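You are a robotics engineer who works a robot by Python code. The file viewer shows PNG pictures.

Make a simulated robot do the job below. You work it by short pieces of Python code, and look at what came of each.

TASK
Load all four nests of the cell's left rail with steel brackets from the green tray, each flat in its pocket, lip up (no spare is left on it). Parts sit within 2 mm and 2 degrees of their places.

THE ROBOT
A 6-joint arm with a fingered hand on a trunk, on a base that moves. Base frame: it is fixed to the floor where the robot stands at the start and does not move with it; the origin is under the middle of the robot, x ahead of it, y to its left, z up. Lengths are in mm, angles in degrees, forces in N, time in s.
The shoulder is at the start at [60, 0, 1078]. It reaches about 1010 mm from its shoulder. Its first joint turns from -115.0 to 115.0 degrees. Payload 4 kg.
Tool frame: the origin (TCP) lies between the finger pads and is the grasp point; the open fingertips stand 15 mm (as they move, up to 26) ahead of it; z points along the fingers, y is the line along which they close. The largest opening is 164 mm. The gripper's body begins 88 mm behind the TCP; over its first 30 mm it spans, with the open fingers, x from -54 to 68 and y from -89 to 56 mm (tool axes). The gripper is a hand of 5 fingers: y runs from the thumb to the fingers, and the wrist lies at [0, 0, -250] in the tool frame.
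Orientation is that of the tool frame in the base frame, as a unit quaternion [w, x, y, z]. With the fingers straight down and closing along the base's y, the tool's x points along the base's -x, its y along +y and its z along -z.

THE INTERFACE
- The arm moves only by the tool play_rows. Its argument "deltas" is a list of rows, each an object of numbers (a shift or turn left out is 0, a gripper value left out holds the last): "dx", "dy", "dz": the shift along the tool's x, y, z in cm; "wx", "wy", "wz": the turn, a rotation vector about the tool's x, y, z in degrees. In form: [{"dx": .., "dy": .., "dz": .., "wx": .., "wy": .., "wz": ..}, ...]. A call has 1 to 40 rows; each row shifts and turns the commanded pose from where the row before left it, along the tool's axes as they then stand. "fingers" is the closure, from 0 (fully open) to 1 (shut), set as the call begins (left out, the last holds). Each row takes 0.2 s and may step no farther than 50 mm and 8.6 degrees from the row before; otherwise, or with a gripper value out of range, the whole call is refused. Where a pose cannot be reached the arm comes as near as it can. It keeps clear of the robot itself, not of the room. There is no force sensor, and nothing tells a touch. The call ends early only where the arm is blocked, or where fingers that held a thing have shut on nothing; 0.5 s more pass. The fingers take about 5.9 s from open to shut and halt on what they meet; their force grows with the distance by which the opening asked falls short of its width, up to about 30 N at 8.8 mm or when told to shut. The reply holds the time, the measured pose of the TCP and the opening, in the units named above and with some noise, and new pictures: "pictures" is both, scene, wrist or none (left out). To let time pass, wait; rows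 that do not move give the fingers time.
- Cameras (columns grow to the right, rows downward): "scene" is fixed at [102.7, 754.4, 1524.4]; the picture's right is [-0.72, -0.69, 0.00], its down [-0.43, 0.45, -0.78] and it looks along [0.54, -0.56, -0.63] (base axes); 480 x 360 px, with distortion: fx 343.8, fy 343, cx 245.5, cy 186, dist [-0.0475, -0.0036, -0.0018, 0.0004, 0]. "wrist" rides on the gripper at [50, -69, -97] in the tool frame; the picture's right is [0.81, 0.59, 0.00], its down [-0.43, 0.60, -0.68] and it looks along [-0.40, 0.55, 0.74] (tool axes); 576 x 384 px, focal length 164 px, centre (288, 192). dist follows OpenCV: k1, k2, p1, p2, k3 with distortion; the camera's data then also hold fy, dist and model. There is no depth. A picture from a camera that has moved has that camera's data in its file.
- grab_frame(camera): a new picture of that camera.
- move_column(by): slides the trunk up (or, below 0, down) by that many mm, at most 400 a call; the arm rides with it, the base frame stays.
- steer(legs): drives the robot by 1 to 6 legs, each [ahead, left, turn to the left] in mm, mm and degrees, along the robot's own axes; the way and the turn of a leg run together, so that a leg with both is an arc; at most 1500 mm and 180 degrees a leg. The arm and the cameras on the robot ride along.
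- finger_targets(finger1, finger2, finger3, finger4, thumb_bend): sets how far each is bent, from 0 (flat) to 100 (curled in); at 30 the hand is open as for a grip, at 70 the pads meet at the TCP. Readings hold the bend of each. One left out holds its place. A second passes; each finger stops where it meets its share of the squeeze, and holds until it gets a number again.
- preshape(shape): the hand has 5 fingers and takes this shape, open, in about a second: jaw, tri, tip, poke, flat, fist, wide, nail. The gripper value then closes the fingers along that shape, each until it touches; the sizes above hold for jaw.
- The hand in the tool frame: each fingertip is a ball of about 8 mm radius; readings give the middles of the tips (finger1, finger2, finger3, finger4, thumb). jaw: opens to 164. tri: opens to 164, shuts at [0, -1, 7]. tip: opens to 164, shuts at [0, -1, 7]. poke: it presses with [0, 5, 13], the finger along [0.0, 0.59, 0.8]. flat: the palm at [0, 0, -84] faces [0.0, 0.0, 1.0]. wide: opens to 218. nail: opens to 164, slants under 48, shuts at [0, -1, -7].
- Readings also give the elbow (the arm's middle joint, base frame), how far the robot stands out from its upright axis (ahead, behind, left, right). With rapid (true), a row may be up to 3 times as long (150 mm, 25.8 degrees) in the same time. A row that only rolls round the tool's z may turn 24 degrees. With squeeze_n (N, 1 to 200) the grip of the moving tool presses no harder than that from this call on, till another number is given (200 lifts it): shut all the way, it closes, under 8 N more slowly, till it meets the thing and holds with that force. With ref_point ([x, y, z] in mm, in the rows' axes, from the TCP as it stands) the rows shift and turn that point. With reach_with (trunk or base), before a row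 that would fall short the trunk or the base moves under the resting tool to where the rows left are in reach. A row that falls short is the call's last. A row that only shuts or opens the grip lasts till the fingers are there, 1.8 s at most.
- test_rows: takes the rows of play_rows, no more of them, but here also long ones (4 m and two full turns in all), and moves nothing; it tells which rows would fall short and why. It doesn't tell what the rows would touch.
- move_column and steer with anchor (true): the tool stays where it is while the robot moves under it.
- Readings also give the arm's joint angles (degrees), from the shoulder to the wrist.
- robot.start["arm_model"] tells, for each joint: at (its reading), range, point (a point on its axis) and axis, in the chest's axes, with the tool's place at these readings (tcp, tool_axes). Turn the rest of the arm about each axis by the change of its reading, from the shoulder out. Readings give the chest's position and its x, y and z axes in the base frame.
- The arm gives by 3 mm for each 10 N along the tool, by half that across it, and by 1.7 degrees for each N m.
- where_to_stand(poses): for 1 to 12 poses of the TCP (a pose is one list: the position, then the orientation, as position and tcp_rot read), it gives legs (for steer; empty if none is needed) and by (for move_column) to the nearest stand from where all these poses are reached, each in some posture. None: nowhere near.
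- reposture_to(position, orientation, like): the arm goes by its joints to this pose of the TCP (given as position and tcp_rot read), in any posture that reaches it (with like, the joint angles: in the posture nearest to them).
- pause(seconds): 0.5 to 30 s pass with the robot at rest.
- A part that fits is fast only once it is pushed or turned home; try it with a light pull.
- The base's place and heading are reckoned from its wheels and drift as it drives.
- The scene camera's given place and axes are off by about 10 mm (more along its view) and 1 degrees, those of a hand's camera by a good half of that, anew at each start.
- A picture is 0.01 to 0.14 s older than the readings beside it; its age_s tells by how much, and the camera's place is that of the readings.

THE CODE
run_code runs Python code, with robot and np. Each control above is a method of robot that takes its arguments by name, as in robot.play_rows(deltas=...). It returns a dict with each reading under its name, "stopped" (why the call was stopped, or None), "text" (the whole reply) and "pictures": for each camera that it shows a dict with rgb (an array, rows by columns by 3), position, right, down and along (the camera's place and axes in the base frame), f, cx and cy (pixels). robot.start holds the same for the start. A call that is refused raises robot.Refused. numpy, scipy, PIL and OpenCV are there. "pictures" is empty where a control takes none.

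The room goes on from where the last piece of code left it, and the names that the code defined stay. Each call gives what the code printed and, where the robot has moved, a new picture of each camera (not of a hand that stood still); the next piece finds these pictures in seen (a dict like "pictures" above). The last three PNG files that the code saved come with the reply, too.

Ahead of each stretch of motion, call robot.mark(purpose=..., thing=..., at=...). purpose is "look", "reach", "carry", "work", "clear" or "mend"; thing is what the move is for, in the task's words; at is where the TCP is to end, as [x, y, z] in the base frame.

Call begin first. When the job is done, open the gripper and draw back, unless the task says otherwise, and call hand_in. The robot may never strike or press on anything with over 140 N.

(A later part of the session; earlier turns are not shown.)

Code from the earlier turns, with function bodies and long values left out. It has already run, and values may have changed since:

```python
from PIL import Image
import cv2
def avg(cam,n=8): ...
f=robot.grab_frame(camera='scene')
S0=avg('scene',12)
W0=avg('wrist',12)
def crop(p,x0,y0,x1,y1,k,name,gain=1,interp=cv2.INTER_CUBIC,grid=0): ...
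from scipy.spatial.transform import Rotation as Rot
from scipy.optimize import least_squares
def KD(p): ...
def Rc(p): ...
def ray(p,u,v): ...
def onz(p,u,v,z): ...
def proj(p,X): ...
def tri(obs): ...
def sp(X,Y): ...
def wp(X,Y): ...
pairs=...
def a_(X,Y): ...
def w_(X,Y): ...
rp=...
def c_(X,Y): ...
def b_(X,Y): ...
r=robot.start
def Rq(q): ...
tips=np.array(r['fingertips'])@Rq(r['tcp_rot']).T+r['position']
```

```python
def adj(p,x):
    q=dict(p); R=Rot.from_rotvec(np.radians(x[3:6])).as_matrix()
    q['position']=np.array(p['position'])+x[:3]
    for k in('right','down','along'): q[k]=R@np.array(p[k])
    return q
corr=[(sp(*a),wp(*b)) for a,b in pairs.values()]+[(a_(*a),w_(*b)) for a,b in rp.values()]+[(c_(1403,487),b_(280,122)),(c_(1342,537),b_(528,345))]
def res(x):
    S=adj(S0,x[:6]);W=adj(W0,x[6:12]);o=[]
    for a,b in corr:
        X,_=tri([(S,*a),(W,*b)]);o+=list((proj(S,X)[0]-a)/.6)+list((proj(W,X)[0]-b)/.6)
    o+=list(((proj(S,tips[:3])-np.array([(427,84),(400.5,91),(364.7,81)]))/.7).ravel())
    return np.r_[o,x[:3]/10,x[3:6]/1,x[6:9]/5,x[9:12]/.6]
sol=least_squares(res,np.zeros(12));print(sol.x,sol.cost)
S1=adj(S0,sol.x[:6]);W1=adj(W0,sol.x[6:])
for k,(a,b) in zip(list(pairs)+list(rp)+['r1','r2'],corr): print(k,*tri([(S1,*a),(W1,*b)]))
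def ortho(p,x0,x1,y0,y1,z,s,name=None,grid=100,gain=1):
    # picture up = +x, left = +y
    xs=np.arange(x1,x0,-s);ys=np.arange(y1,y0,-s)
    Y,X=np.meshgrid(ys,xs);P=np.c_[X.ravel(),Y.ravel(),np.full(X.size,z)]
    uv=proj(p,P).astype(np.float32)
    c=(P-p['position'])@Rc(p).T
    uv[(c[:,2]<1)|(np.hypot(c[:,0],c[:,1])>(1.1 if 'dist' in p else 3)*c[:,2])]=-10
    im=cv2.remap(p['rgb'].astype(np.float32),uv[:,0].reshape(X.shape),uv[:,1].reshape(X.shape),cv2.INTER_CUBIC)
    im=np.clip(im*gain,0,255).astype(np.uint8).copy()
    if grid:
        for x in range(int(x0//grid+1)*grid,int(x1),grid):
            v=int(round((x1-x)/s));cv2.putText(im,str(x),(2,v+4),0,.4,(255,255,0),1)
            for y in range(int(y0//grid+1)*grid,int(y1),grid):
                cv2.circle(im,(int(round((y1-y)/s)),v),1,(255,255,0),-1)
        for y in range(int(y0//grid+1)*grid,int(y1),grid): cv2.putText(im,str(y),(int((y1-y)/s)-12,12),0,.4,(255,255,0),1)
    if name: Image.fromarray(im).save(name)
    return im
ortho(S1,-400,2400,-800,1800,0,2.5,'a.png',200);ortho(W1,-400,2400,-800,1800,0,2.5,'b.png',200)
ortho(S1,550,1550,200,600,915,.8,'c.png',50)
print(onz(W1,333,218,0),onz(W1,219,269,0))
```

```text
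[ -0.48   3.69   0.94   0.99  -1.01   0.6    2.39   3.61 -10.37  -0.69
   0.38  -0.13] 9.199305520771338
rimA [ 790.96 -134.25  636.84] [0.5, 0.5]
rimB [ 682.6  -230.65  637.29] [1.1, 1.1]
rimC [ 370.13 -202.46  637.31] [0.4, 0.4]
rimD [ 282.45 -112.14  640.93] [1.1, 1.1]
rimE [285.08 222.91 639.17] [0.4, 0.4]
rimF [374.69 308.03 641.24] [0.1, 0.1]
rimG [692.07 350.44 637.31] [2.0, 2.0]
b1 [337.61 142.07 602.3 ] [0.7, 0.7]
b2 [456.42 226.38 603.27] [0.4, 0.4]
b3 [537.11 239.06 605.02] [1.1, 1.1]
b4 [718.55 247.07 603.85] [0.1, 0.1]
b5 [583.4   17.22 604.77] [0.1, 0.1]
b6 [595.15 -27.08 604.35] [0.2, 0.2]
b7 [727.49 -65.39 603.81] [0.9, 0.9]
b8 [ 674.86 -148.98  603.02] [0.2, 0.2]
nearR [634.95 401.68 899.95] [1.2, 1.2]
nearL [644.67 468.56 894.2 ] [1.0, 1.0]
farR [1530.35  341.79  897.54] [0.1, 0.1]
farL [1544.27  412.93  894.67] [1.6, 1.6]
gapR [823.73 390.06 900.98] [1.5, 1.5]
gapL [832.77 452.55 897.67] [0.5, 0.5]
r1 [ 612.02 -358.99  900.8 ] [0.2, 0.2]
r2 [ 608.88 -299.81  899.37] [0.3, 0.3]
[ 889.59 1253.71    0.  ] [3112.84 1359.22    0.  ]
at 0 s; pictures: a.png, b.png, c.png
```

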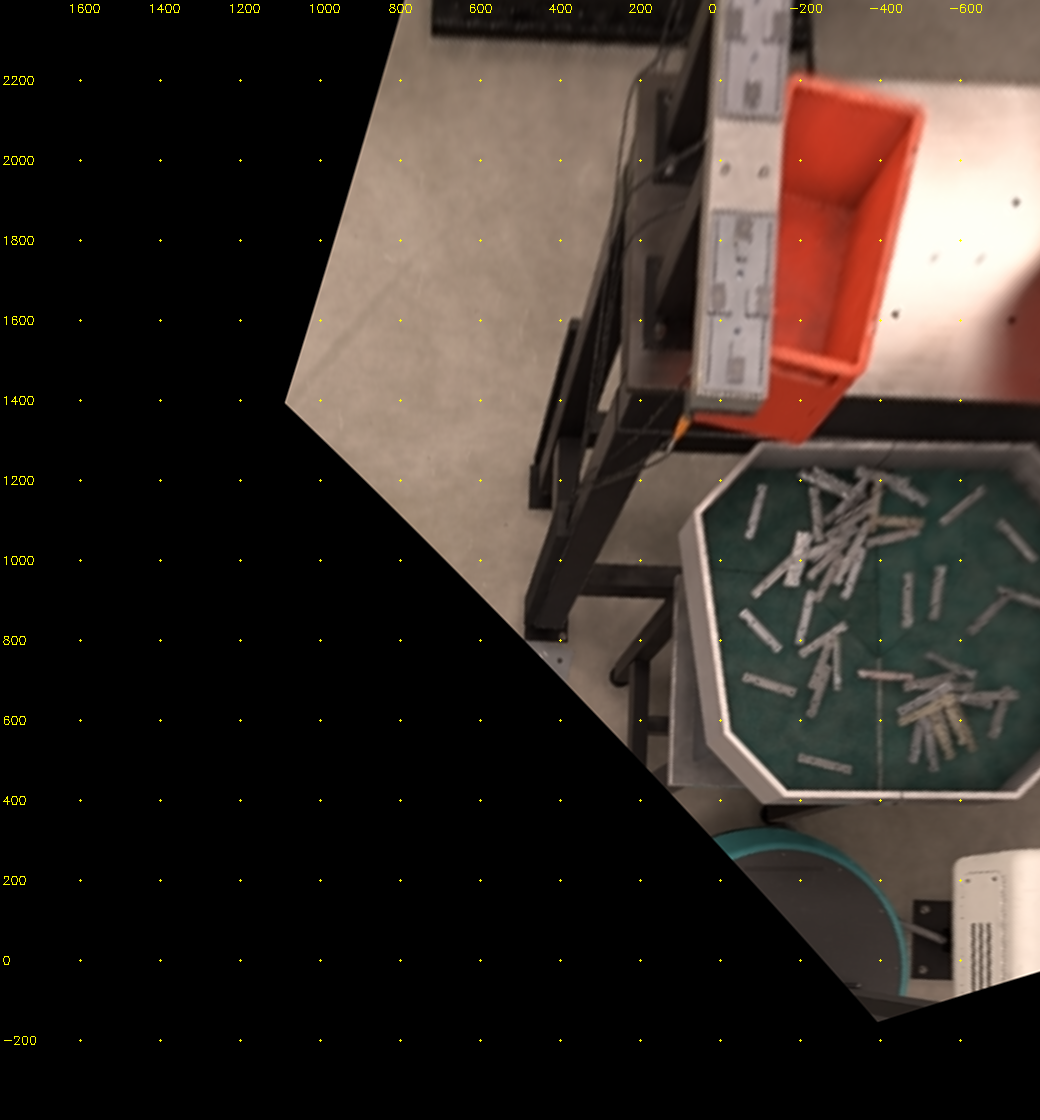

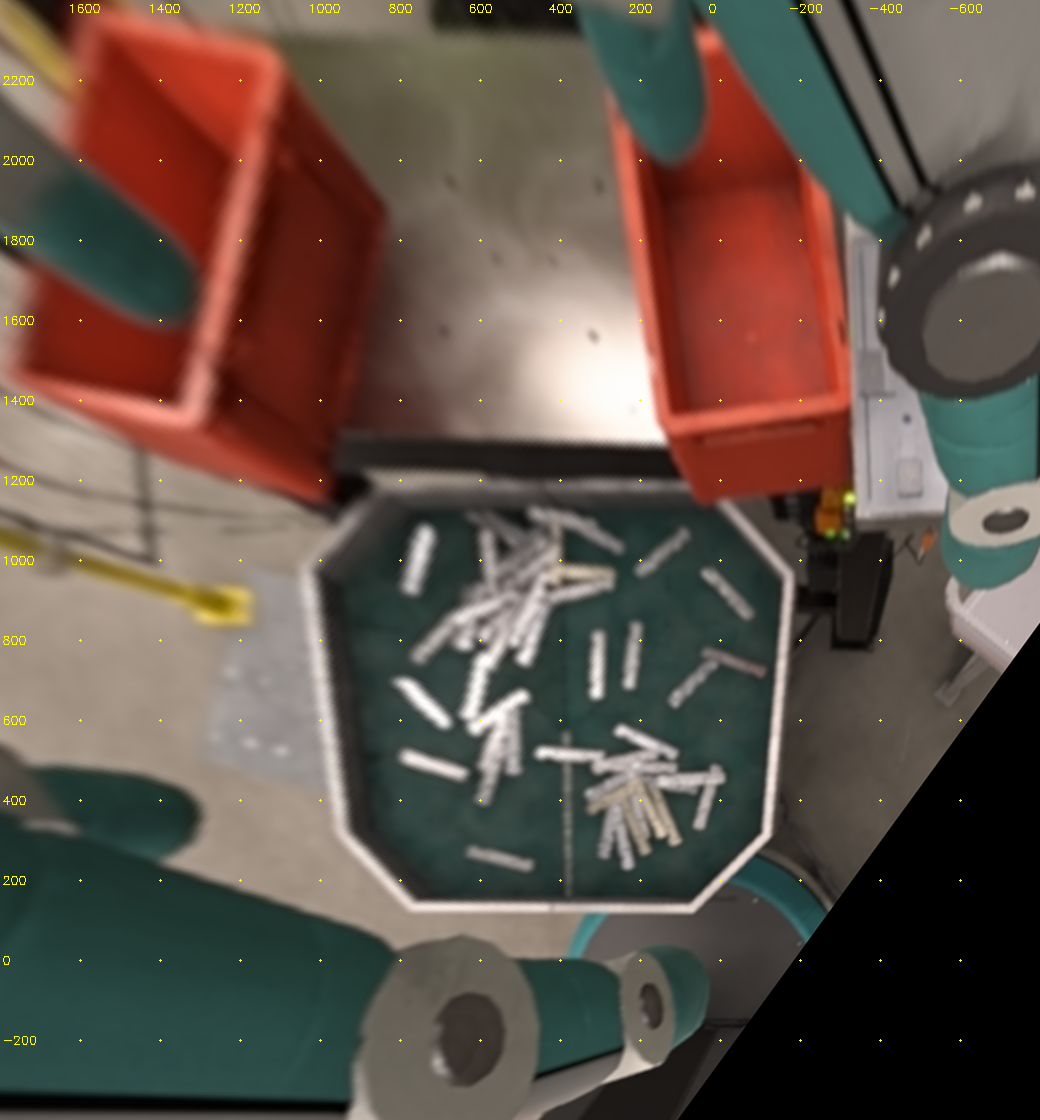

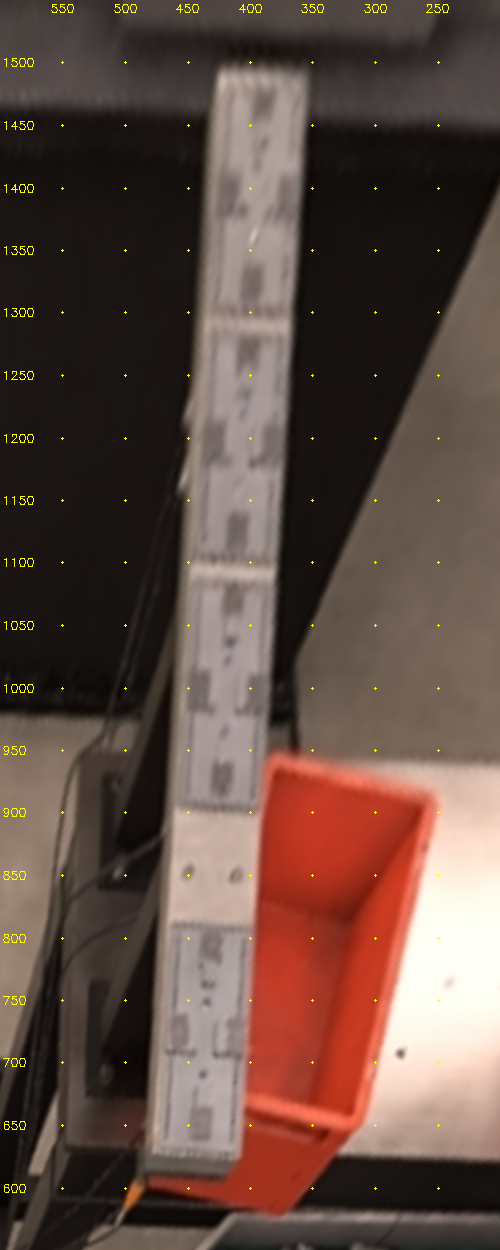

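```python
import pickle
last=robot.start
def pose(r=None):
    r=r or last; return np.array(r['position'],float),Rq(r['tcp_rot'])
Rdown=np.diag([-1.,1,-1])
def Ryaw(a): return Rot.from_euler('z',a,degrees=True).as_matrix()@Rdown
def yaw_of(R): return np.degrees(np.arctan2(-R[0,1],R[1,1]))
def quat(R):
    q=Rot.from_matrix(R).as_quat(); return [float(q[3]),float(q[0]),float(q[1]),float(q[2])]
def rows_from(poses,p,R):
    rows=[]
    for p2,R2 in poses:
        d=R.T@(p2-p)/10; w=np.degrees(Rot.from_matrix(R.T@R2).as_rotvec())
        rows.append(dict(dx=float(d[0]),dy=float(d[1]),dz=float(d[2]),wx=float(w[0]),wy=float(w[1]),wz=float(w[2])));p,R=p2,R2
    return rows
cmd=[np.array(last['position'],float),0.0]   # commanded position, yaw (tool straight down)
def path(way,yaw1,vmax=40,wmax=8,start=None,nmin=2,yspan=(0,1),rad=60):
    p0,y0=start or cmd
    pts=[np.array(p0,float)]+[np.array(w,float) for w in way]
    P=[pts[0]]
    for i in range(1,len(pts)-1):
        a,b,c=pts[i-1:i+2];la,lc=np.linalg.norm(a-b),np.linalg.norm(c-b)
        A=b+(a-b)/la*min(rad,la*.5);C=b+(c-b)/lc*min(rad,lc*.5)
        P+=[(1-t)**2*A+2*t*(1-t)*b+t*t*C for t in np.linspace(0,1,12)]
    P=np.array(P+[pts[-1]]);s=np.r_[0,np.cumsum(np.linalg.norm(np.diff(P,axis=0),axis=1)+1e-9)]
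    for n in range(nmin,200):
        t=(np.arange(n)+.5)/n; ramp=min(.5,3.5/n)
        v=np.minimum(1,np.minimum(t,1-t)/ramp);u=np.cumsum(v)/v.sum()
        Q=np.c_[[np.interp(u*s[-1],s,P[:,k]) for k in range(3)]].T
        Y=y0+(yaw1-y0)*np.clip((u-yspan[0])/(yspan[1]-yspan[0]),0,1)
        if np.linalg.norm(np.diff(np.r_[[p0],Q],axis=0),axis=1).max()<=vmax and np.abs(np.diff(np.r_[y0,Y])).max()<=wmax: break
    return rows_from([(q,Ryaw(y)) for q,y in zip(Q,Y)],np.array(p0,float),Ryaw(y0))
def show(r):
    print({k:r[k] for k in('stopped','t','position','grip_width','joint angles','robot x, y, heading','trunk travel left (down, up)') if k in r})
    R=Rq(r['tcp_rot']);print('yaw',round(yaw_of(R),2),'z axis',np.round(R[:,2],4).tolist(),'tips',r['fingertips'])
def go(way,yaw,vmax=40,wmax=8,nmin=2,yspan=(0,1),rad=60,**kw):
    global last,cmd
    rows=path(way,yaw,vmax,wmax,nmin=nmin,yspan=yspan,rad=rad)
    assert len(rows)<=40,len(rows)
    last=robot.play_rows(deltas=rows,**kw);cmd=[np.array(way[-1],float),yaw]
    print(len(rows),'rows');show(last)
    if last['stopped']: print(last['text'])
    return last
V={}
def snap(name,n=8):
    V[name]=dict(w=avg('wrist',n),s=avg('scene',n),r={k:v for k,v in last.items() if k!='pictures'},cmd=(cmd[0].copy(),cmd[1]))
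    return V[name]
V['0']=dict(w=W0,s=S0,r={k:v for k,v in last.items() if k!='pictures'},cmd=(cmd[0].copy(),0))
print(robot.test_rows(deltas=path([[520,-60,880]],0))['text'])
robot.mark(purpose='reach',thing='steel bracket in the green tray',at=[585,15,612])
last=robot.preshape(shape='nail');show(last)
go([[520,-60,880]],0,fingers=0.7)
v=snap('1');crop(v['w'],0,0,576,384,3,'a.png',grid=20)
```

```text
every row is in reach
fingertips at the last pose, as now bent (base frame): [[435.0, -88.0, 873.0], [467.0, 13.0, 873.0], [573.0, 13.0, 873.0], [605.0, -88.0, 873.0], [520.0, -150.0, 873.0]]
{'stopped': None, 't': 0.9, 'position': [469.9, -218.4, 1149.1], 'grip_width': 163.9, 'joint angles': [28.0, 3.4, 0.0, 96.2, 0.0, 80.5, -118.0], 'robot x, y, heading': [0.2, 2.0, -0.1], 'trunk travel left (down, up)': [-606.0, 384.0]}
yaw -0.0 z axis [0.0, -0.002, -1.0] tips [[110.5, -35.9, -9.6], [52.8, 73.0, 6.9], [-52.9, 72.8, 6.7], [-110.6, -36.5, -8.7], [0.0, -90.9, 6.6]]
12 rows
{'stopped': None, 't': 4.5, 'position': [518.2, -60.7, 881.3], 'grip_width': 49.1, 'joint angles': [7.6, 19.6, 0.0, 116.9, 0.0, 43.5, -97.6], 'robot x, y, heading': [0.2, 2.0, -0.1], 'trunk travel left (down, up)': [-606.0, 384.0]}
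yaw -0.0 z axis [0.0, -0.002, -1.0] tips [[113.2, -36.4, -10.9], [18.6, 26.2, -7.7], [-18.9, 25.9, -6.5], [-113.3, -37.0, -11.4], [-0.6, -33.5, -7.1]]
at 5 s; pictures: scene, wrist, a.png
```

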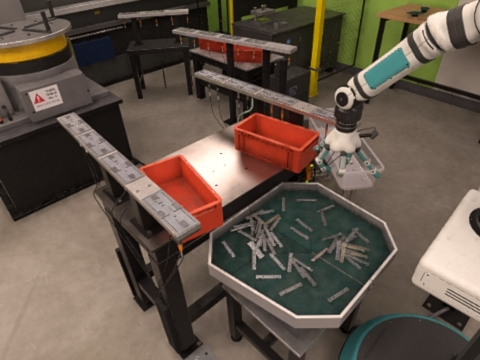

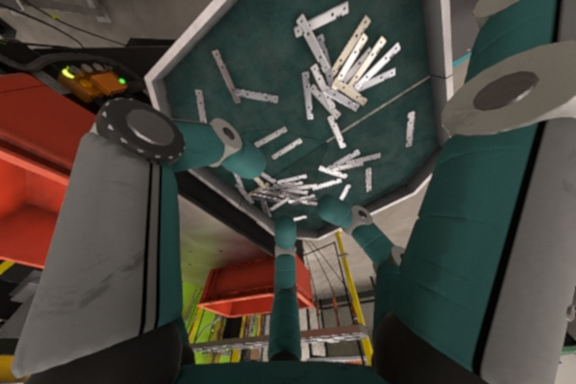

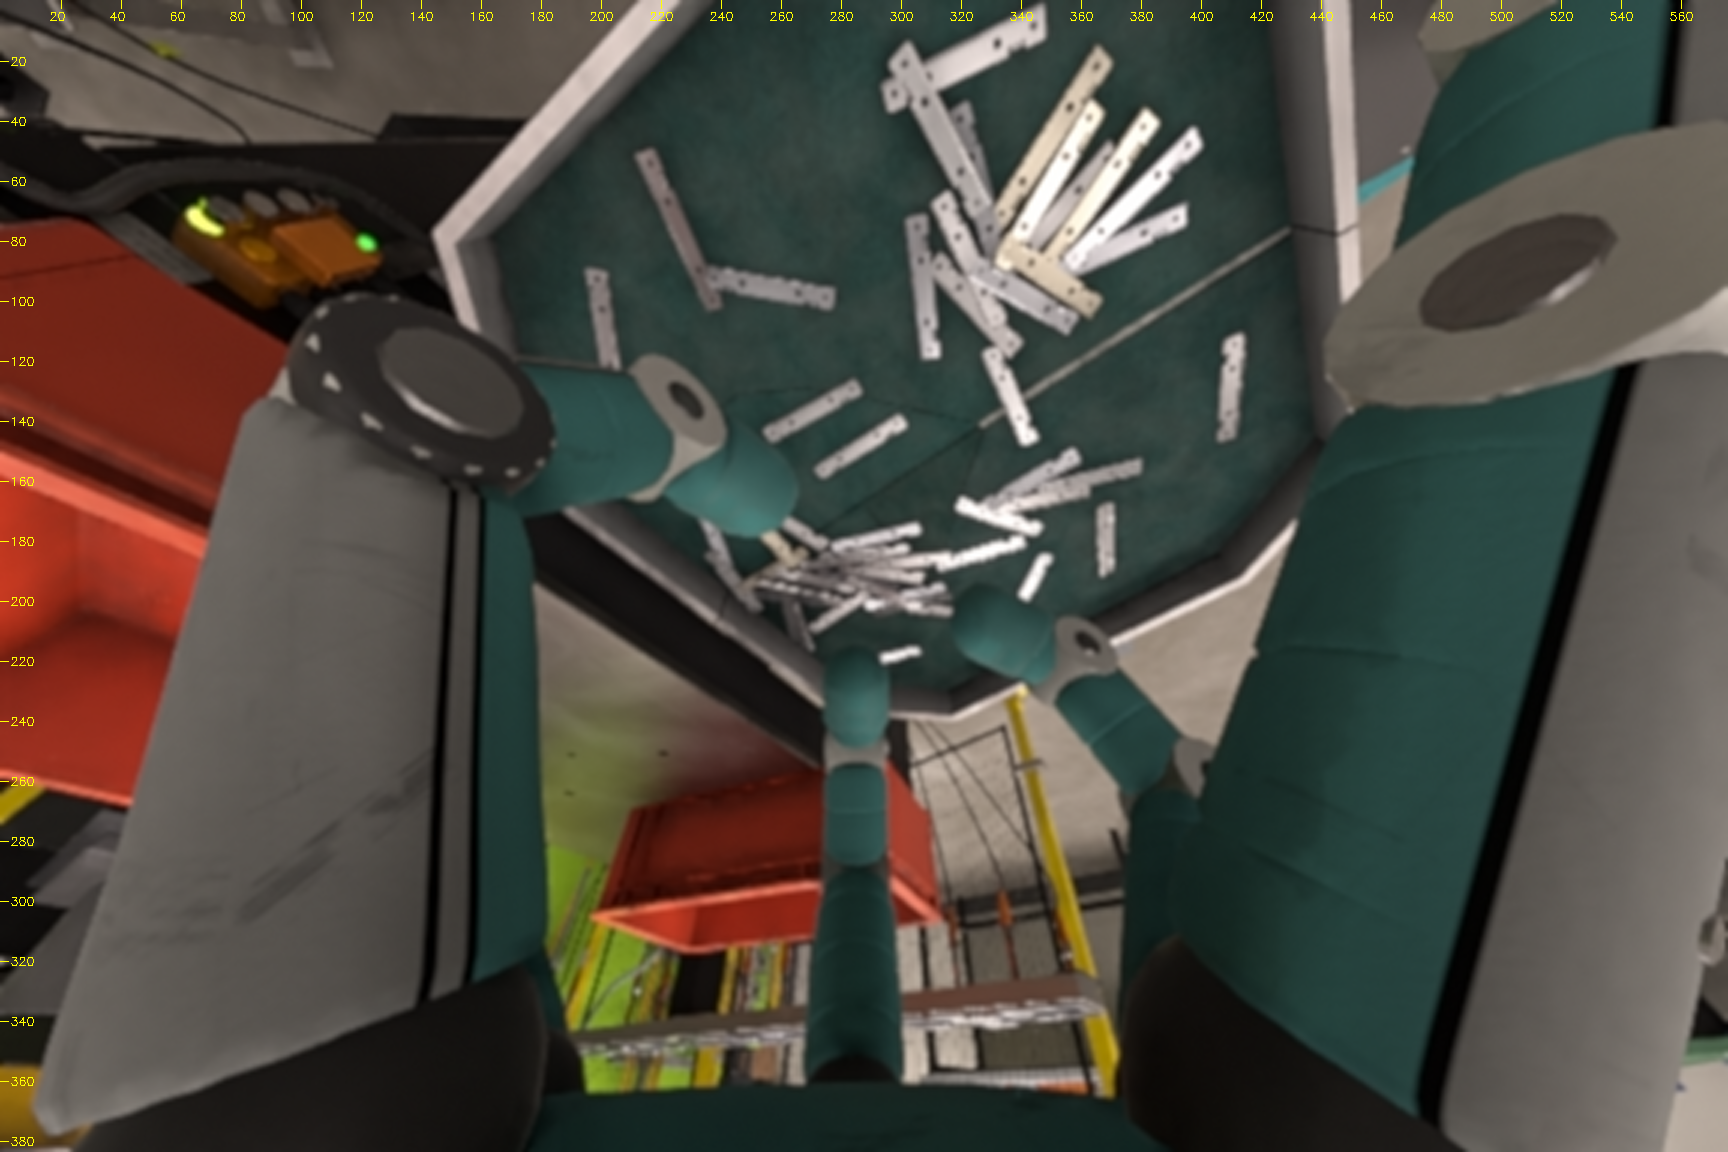

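```python
v=snap('1',20)
crop(v['w'],280,0,420,155,8,'a.png',grid=20,interp=cv2.INTER_LANCZOS4)
crop(v['w'],185,40,315,170,9,'b.png',grid=20,interp=cv2.INTER_LANCZOS4)
ortho(v['w'],280,800,-230,330,604,.45,'c.png',50)
```

```text
at 5 s; pictures: a.png, b.png, c.png
```

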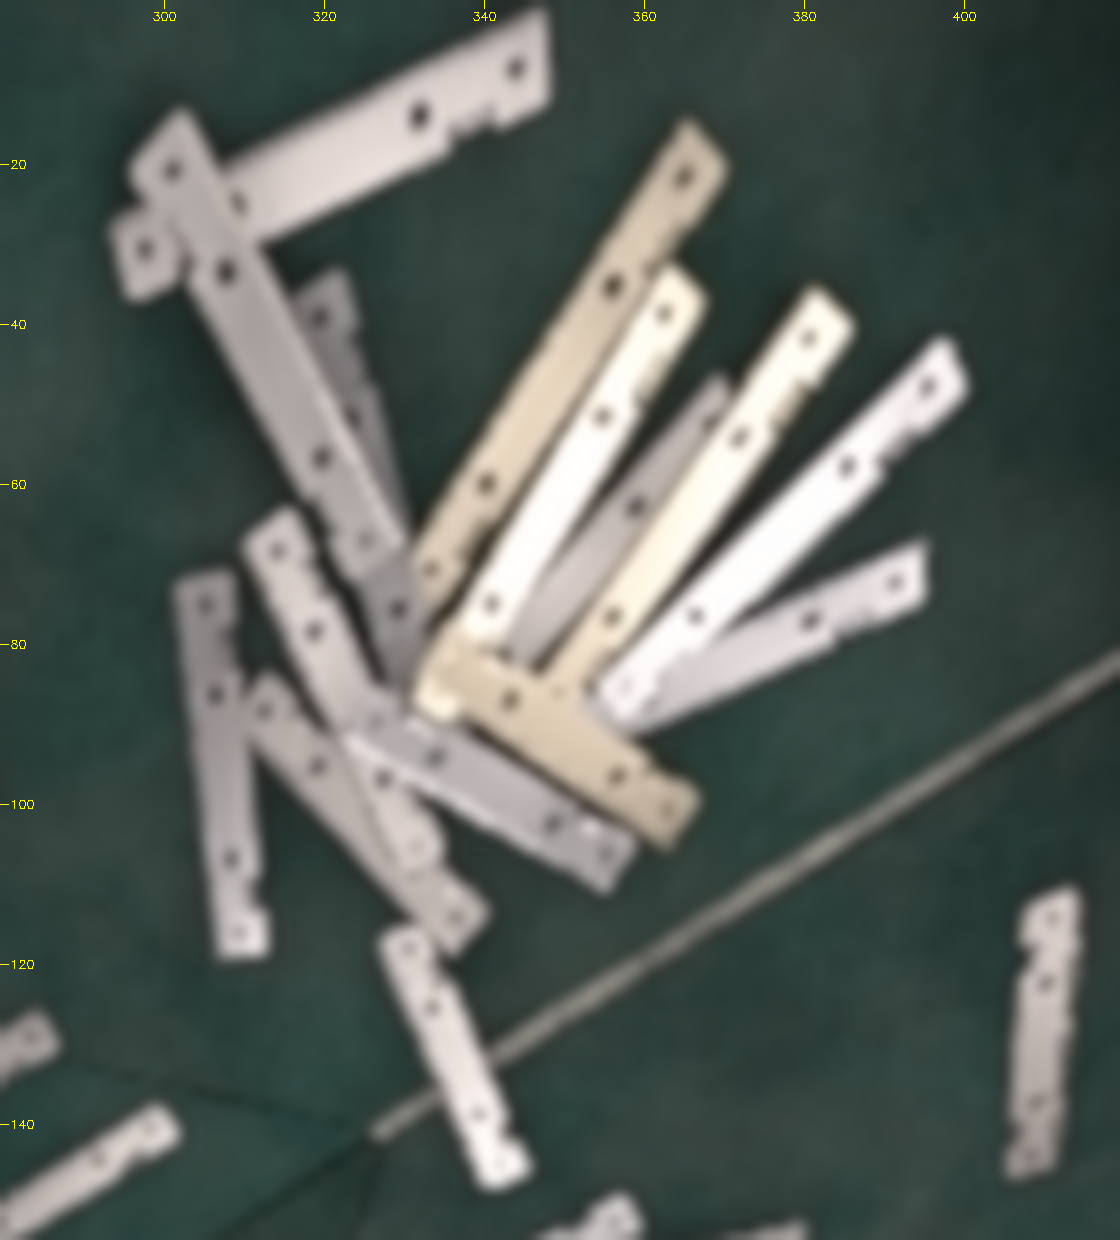

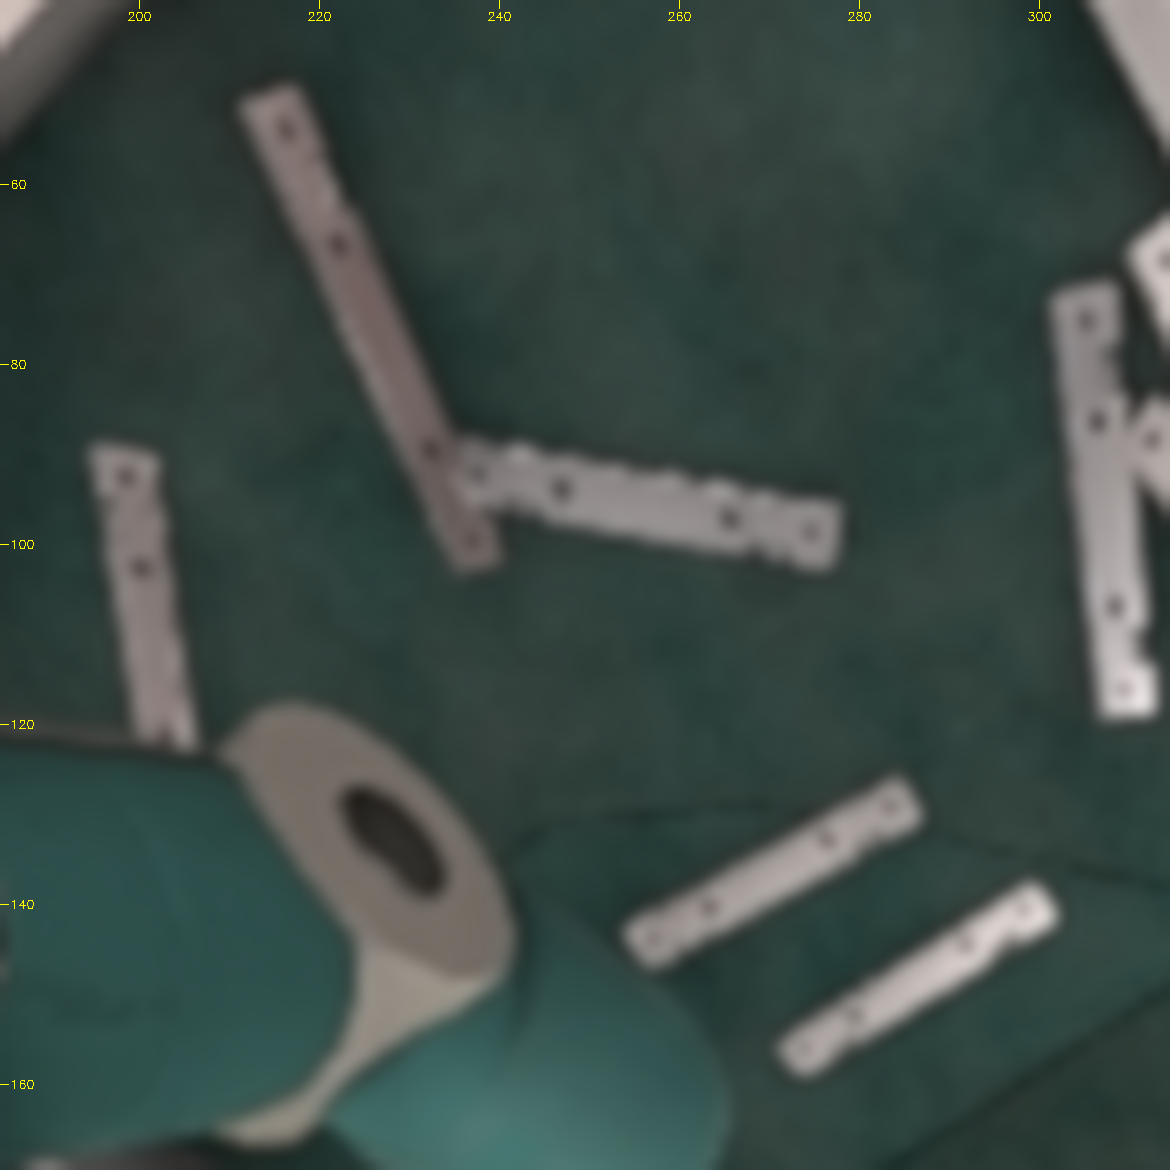

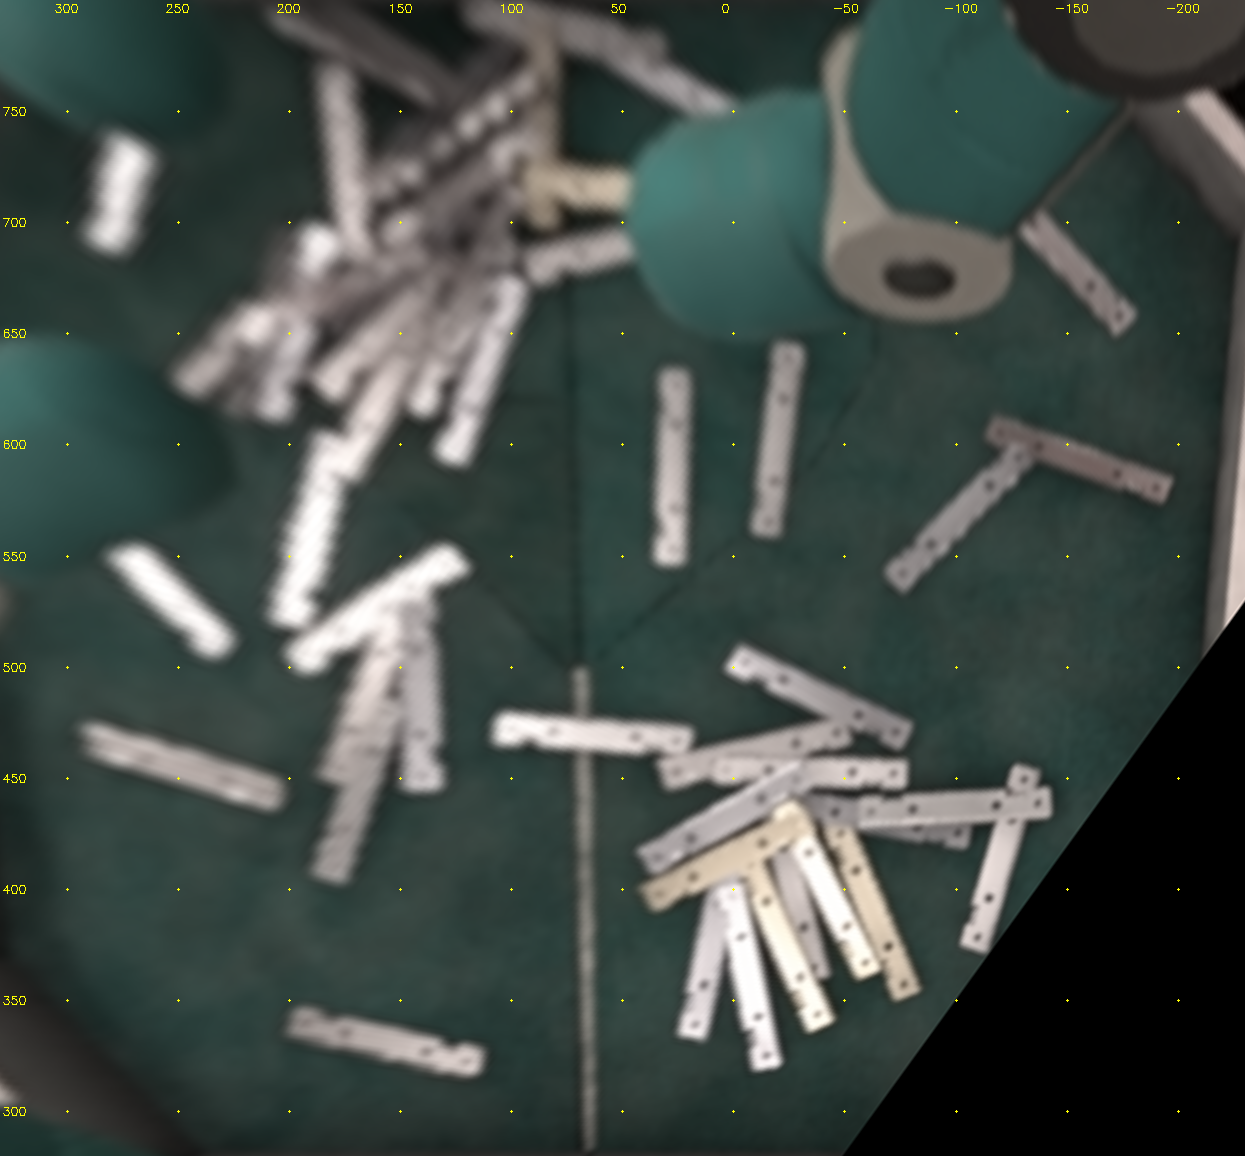

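```python
go([[580,8,680]],0,fingers=0.8)
v=snap('2',16);crop(v['w'],0,0,576,384,3,'a.png',grid=20)
crop(v['w'],200,70,360,200,8,'b.png',grid=20,interp=cv2.INTER_LANCZOS4)
ortho(v['w'],450,780,-200,130,604,.3,'c.png',50)
```

```text
9 rows
{'stopped': None, 't': 6.7, 'position': [578.6, 6.7, 677.6], 'grip_width': 32.7, 'joint angles': [-0.7, 50.7, 0.0, 101.7, -0.1, 27.6, -89.2], 'robot x, y, heading': [0.2, 2.0, -0.1], 'trunk travel left (down, up)': [-606.0, 384.0]}
yaw 0.0 z axis [-0.002, -0.002, -1.0] tips [[112.8, -36.0, -11.5], [13.3, 20.1, -6.8], [-13.8, 20.2, -6.3], [-113.2, -36.2, -10.9], [-0.2, -24.2, -6.6]]
at 7 s; pictures: scene, wrist, a.png, b.png, c.png
```

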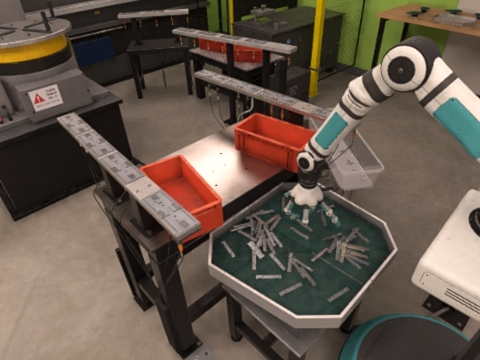

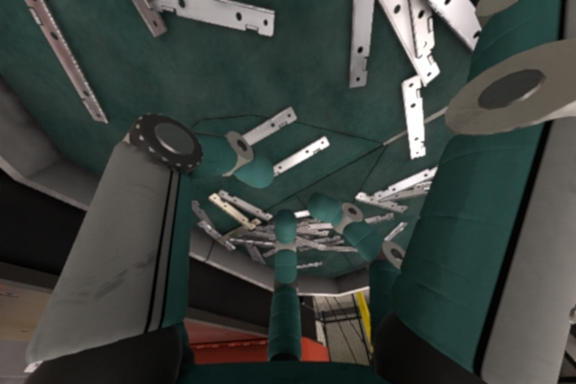

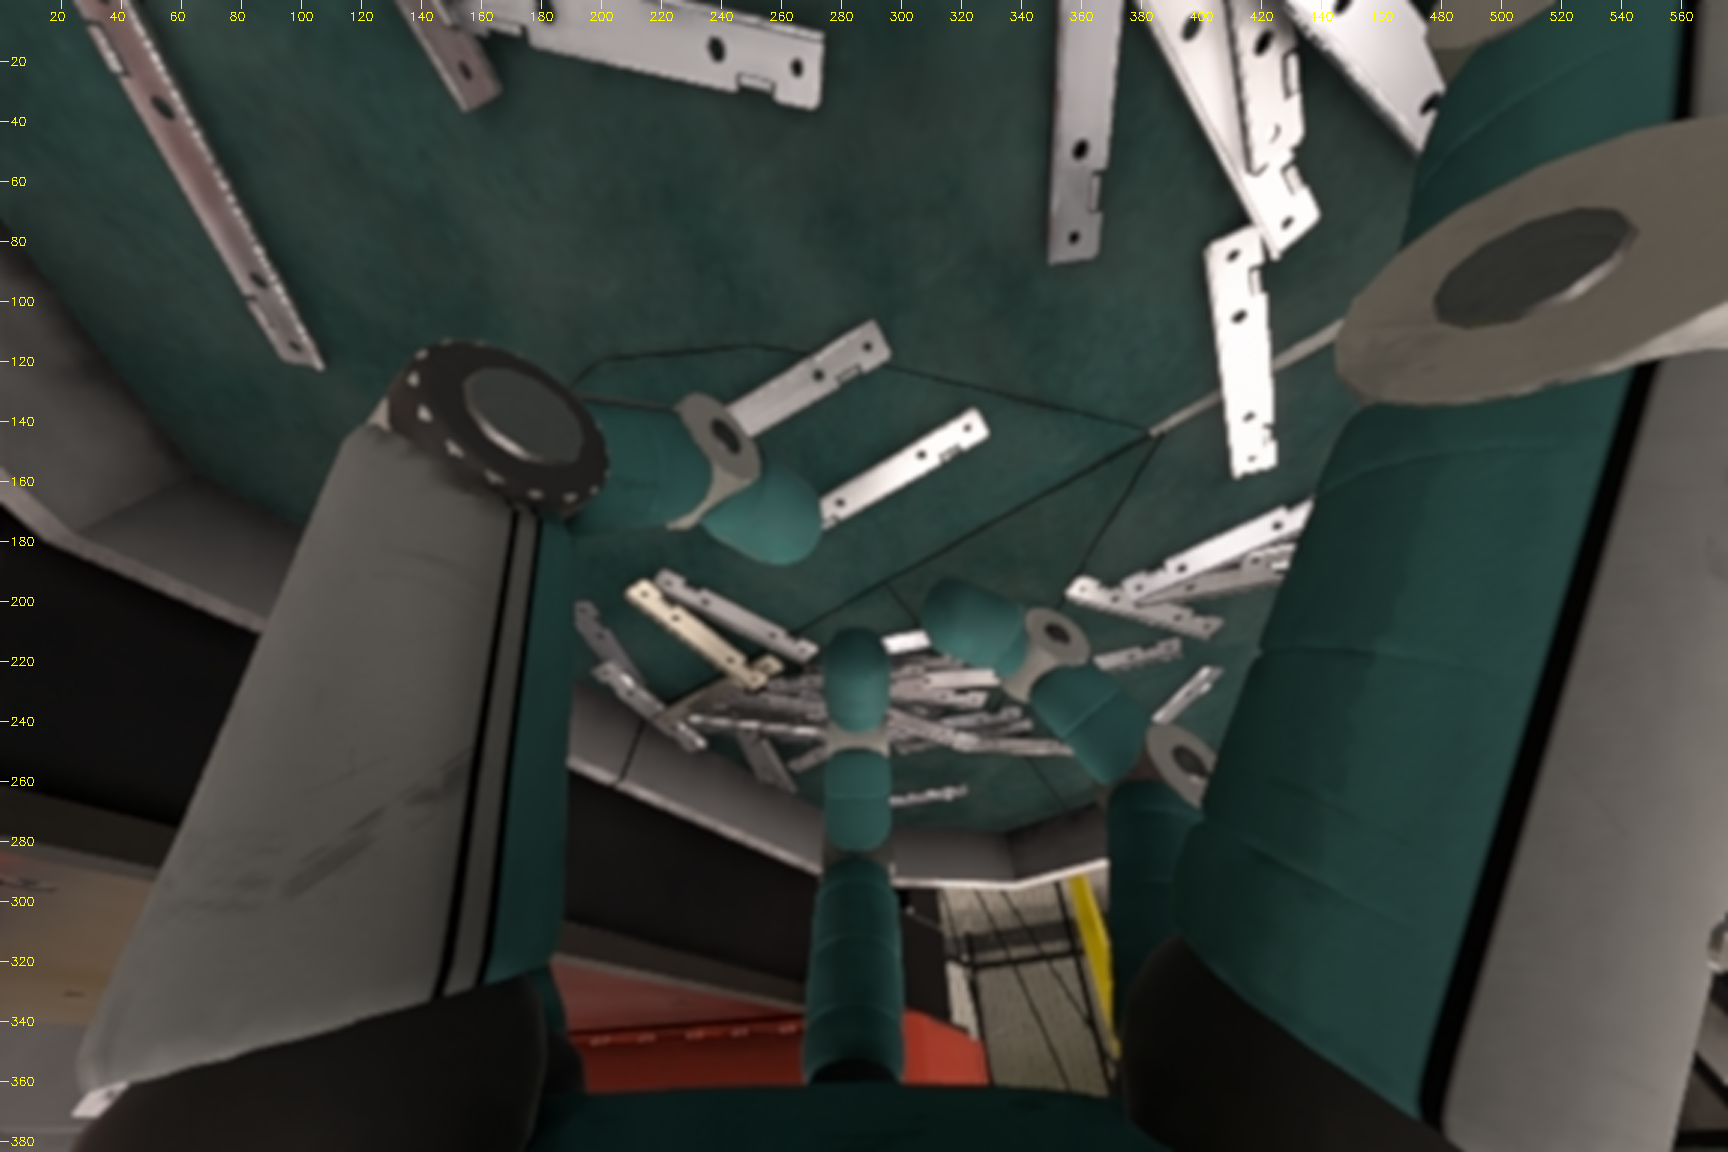

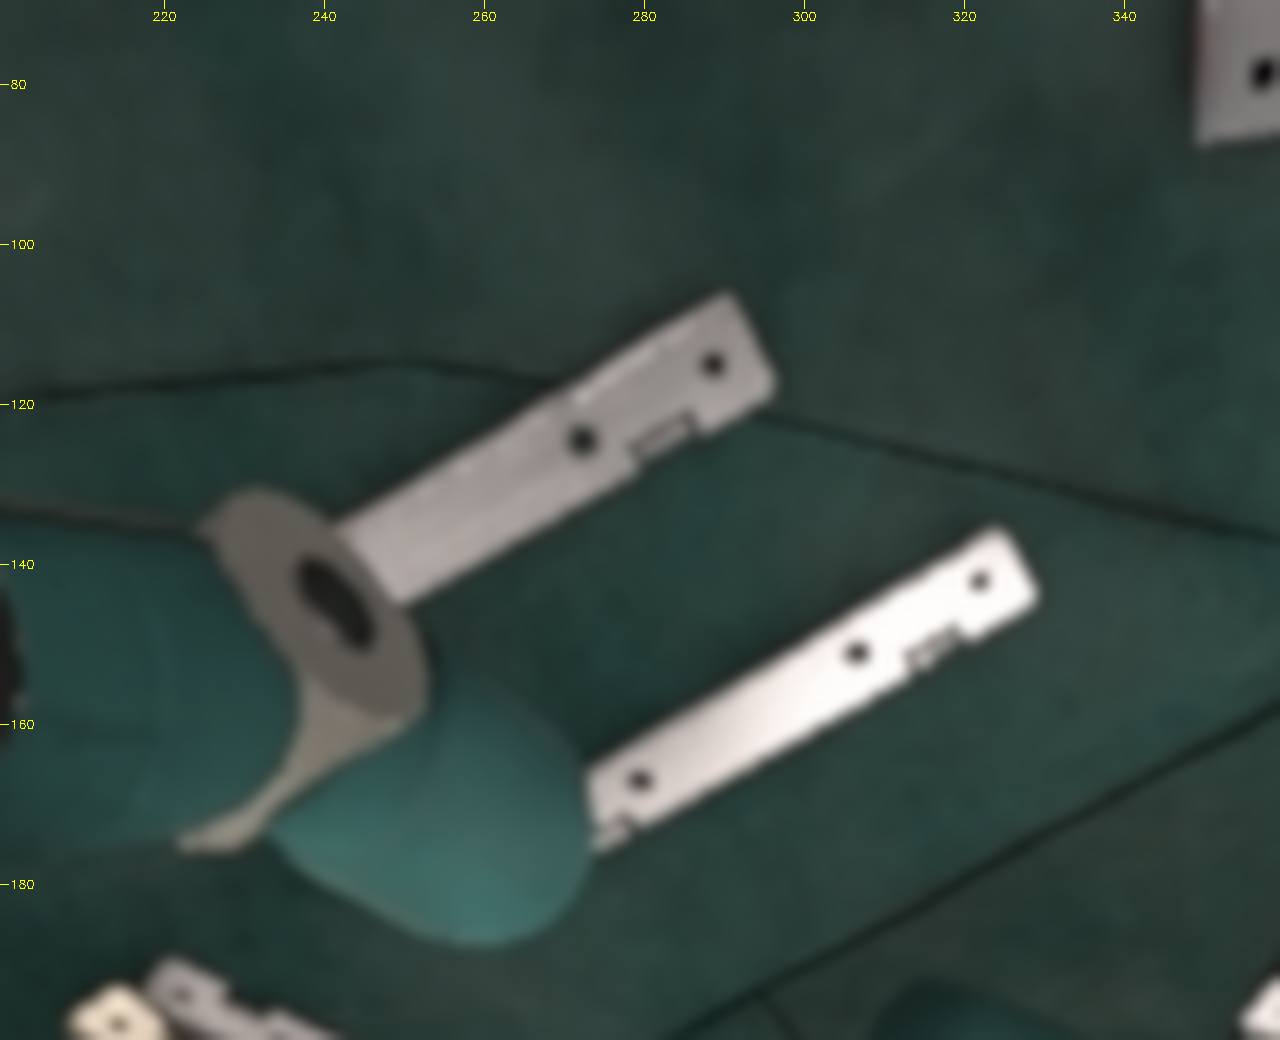

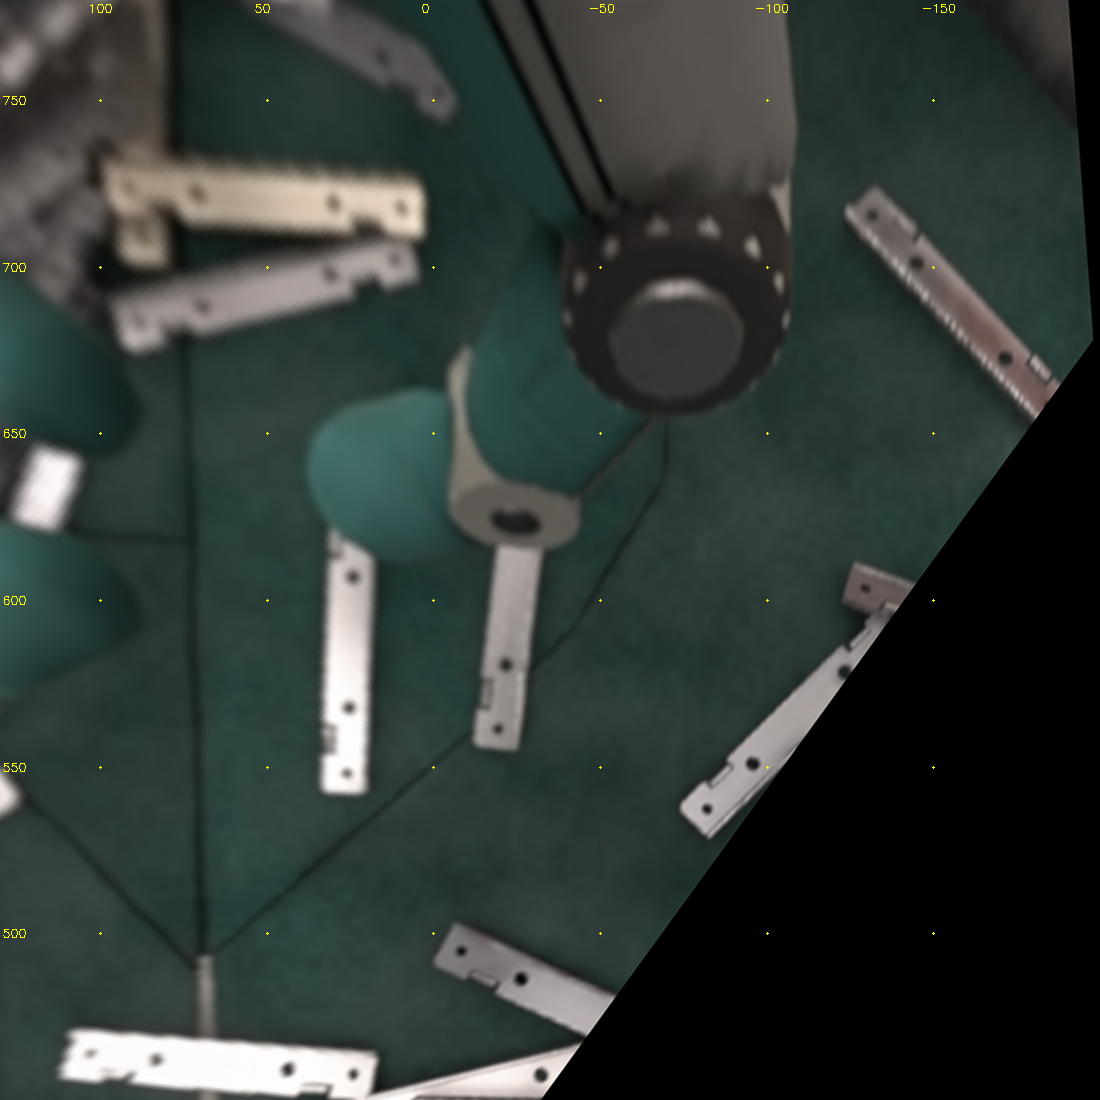

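```python
v=snap('2',30)
L=cv2.INTER_LANCZOS4
crop(v['w'],120,0,290,50,9,'a.png',grid=20,interp=L)
crop(v['w'],15,0,125,130,9,'b.png',grid=20,interp=L,gain=1.3)
crop(v['w'],335,0,490,165,8,'c.png',grid=20,interp=L)
```

```text
at 7 s; pictures: a.png, b.png, c.png
```

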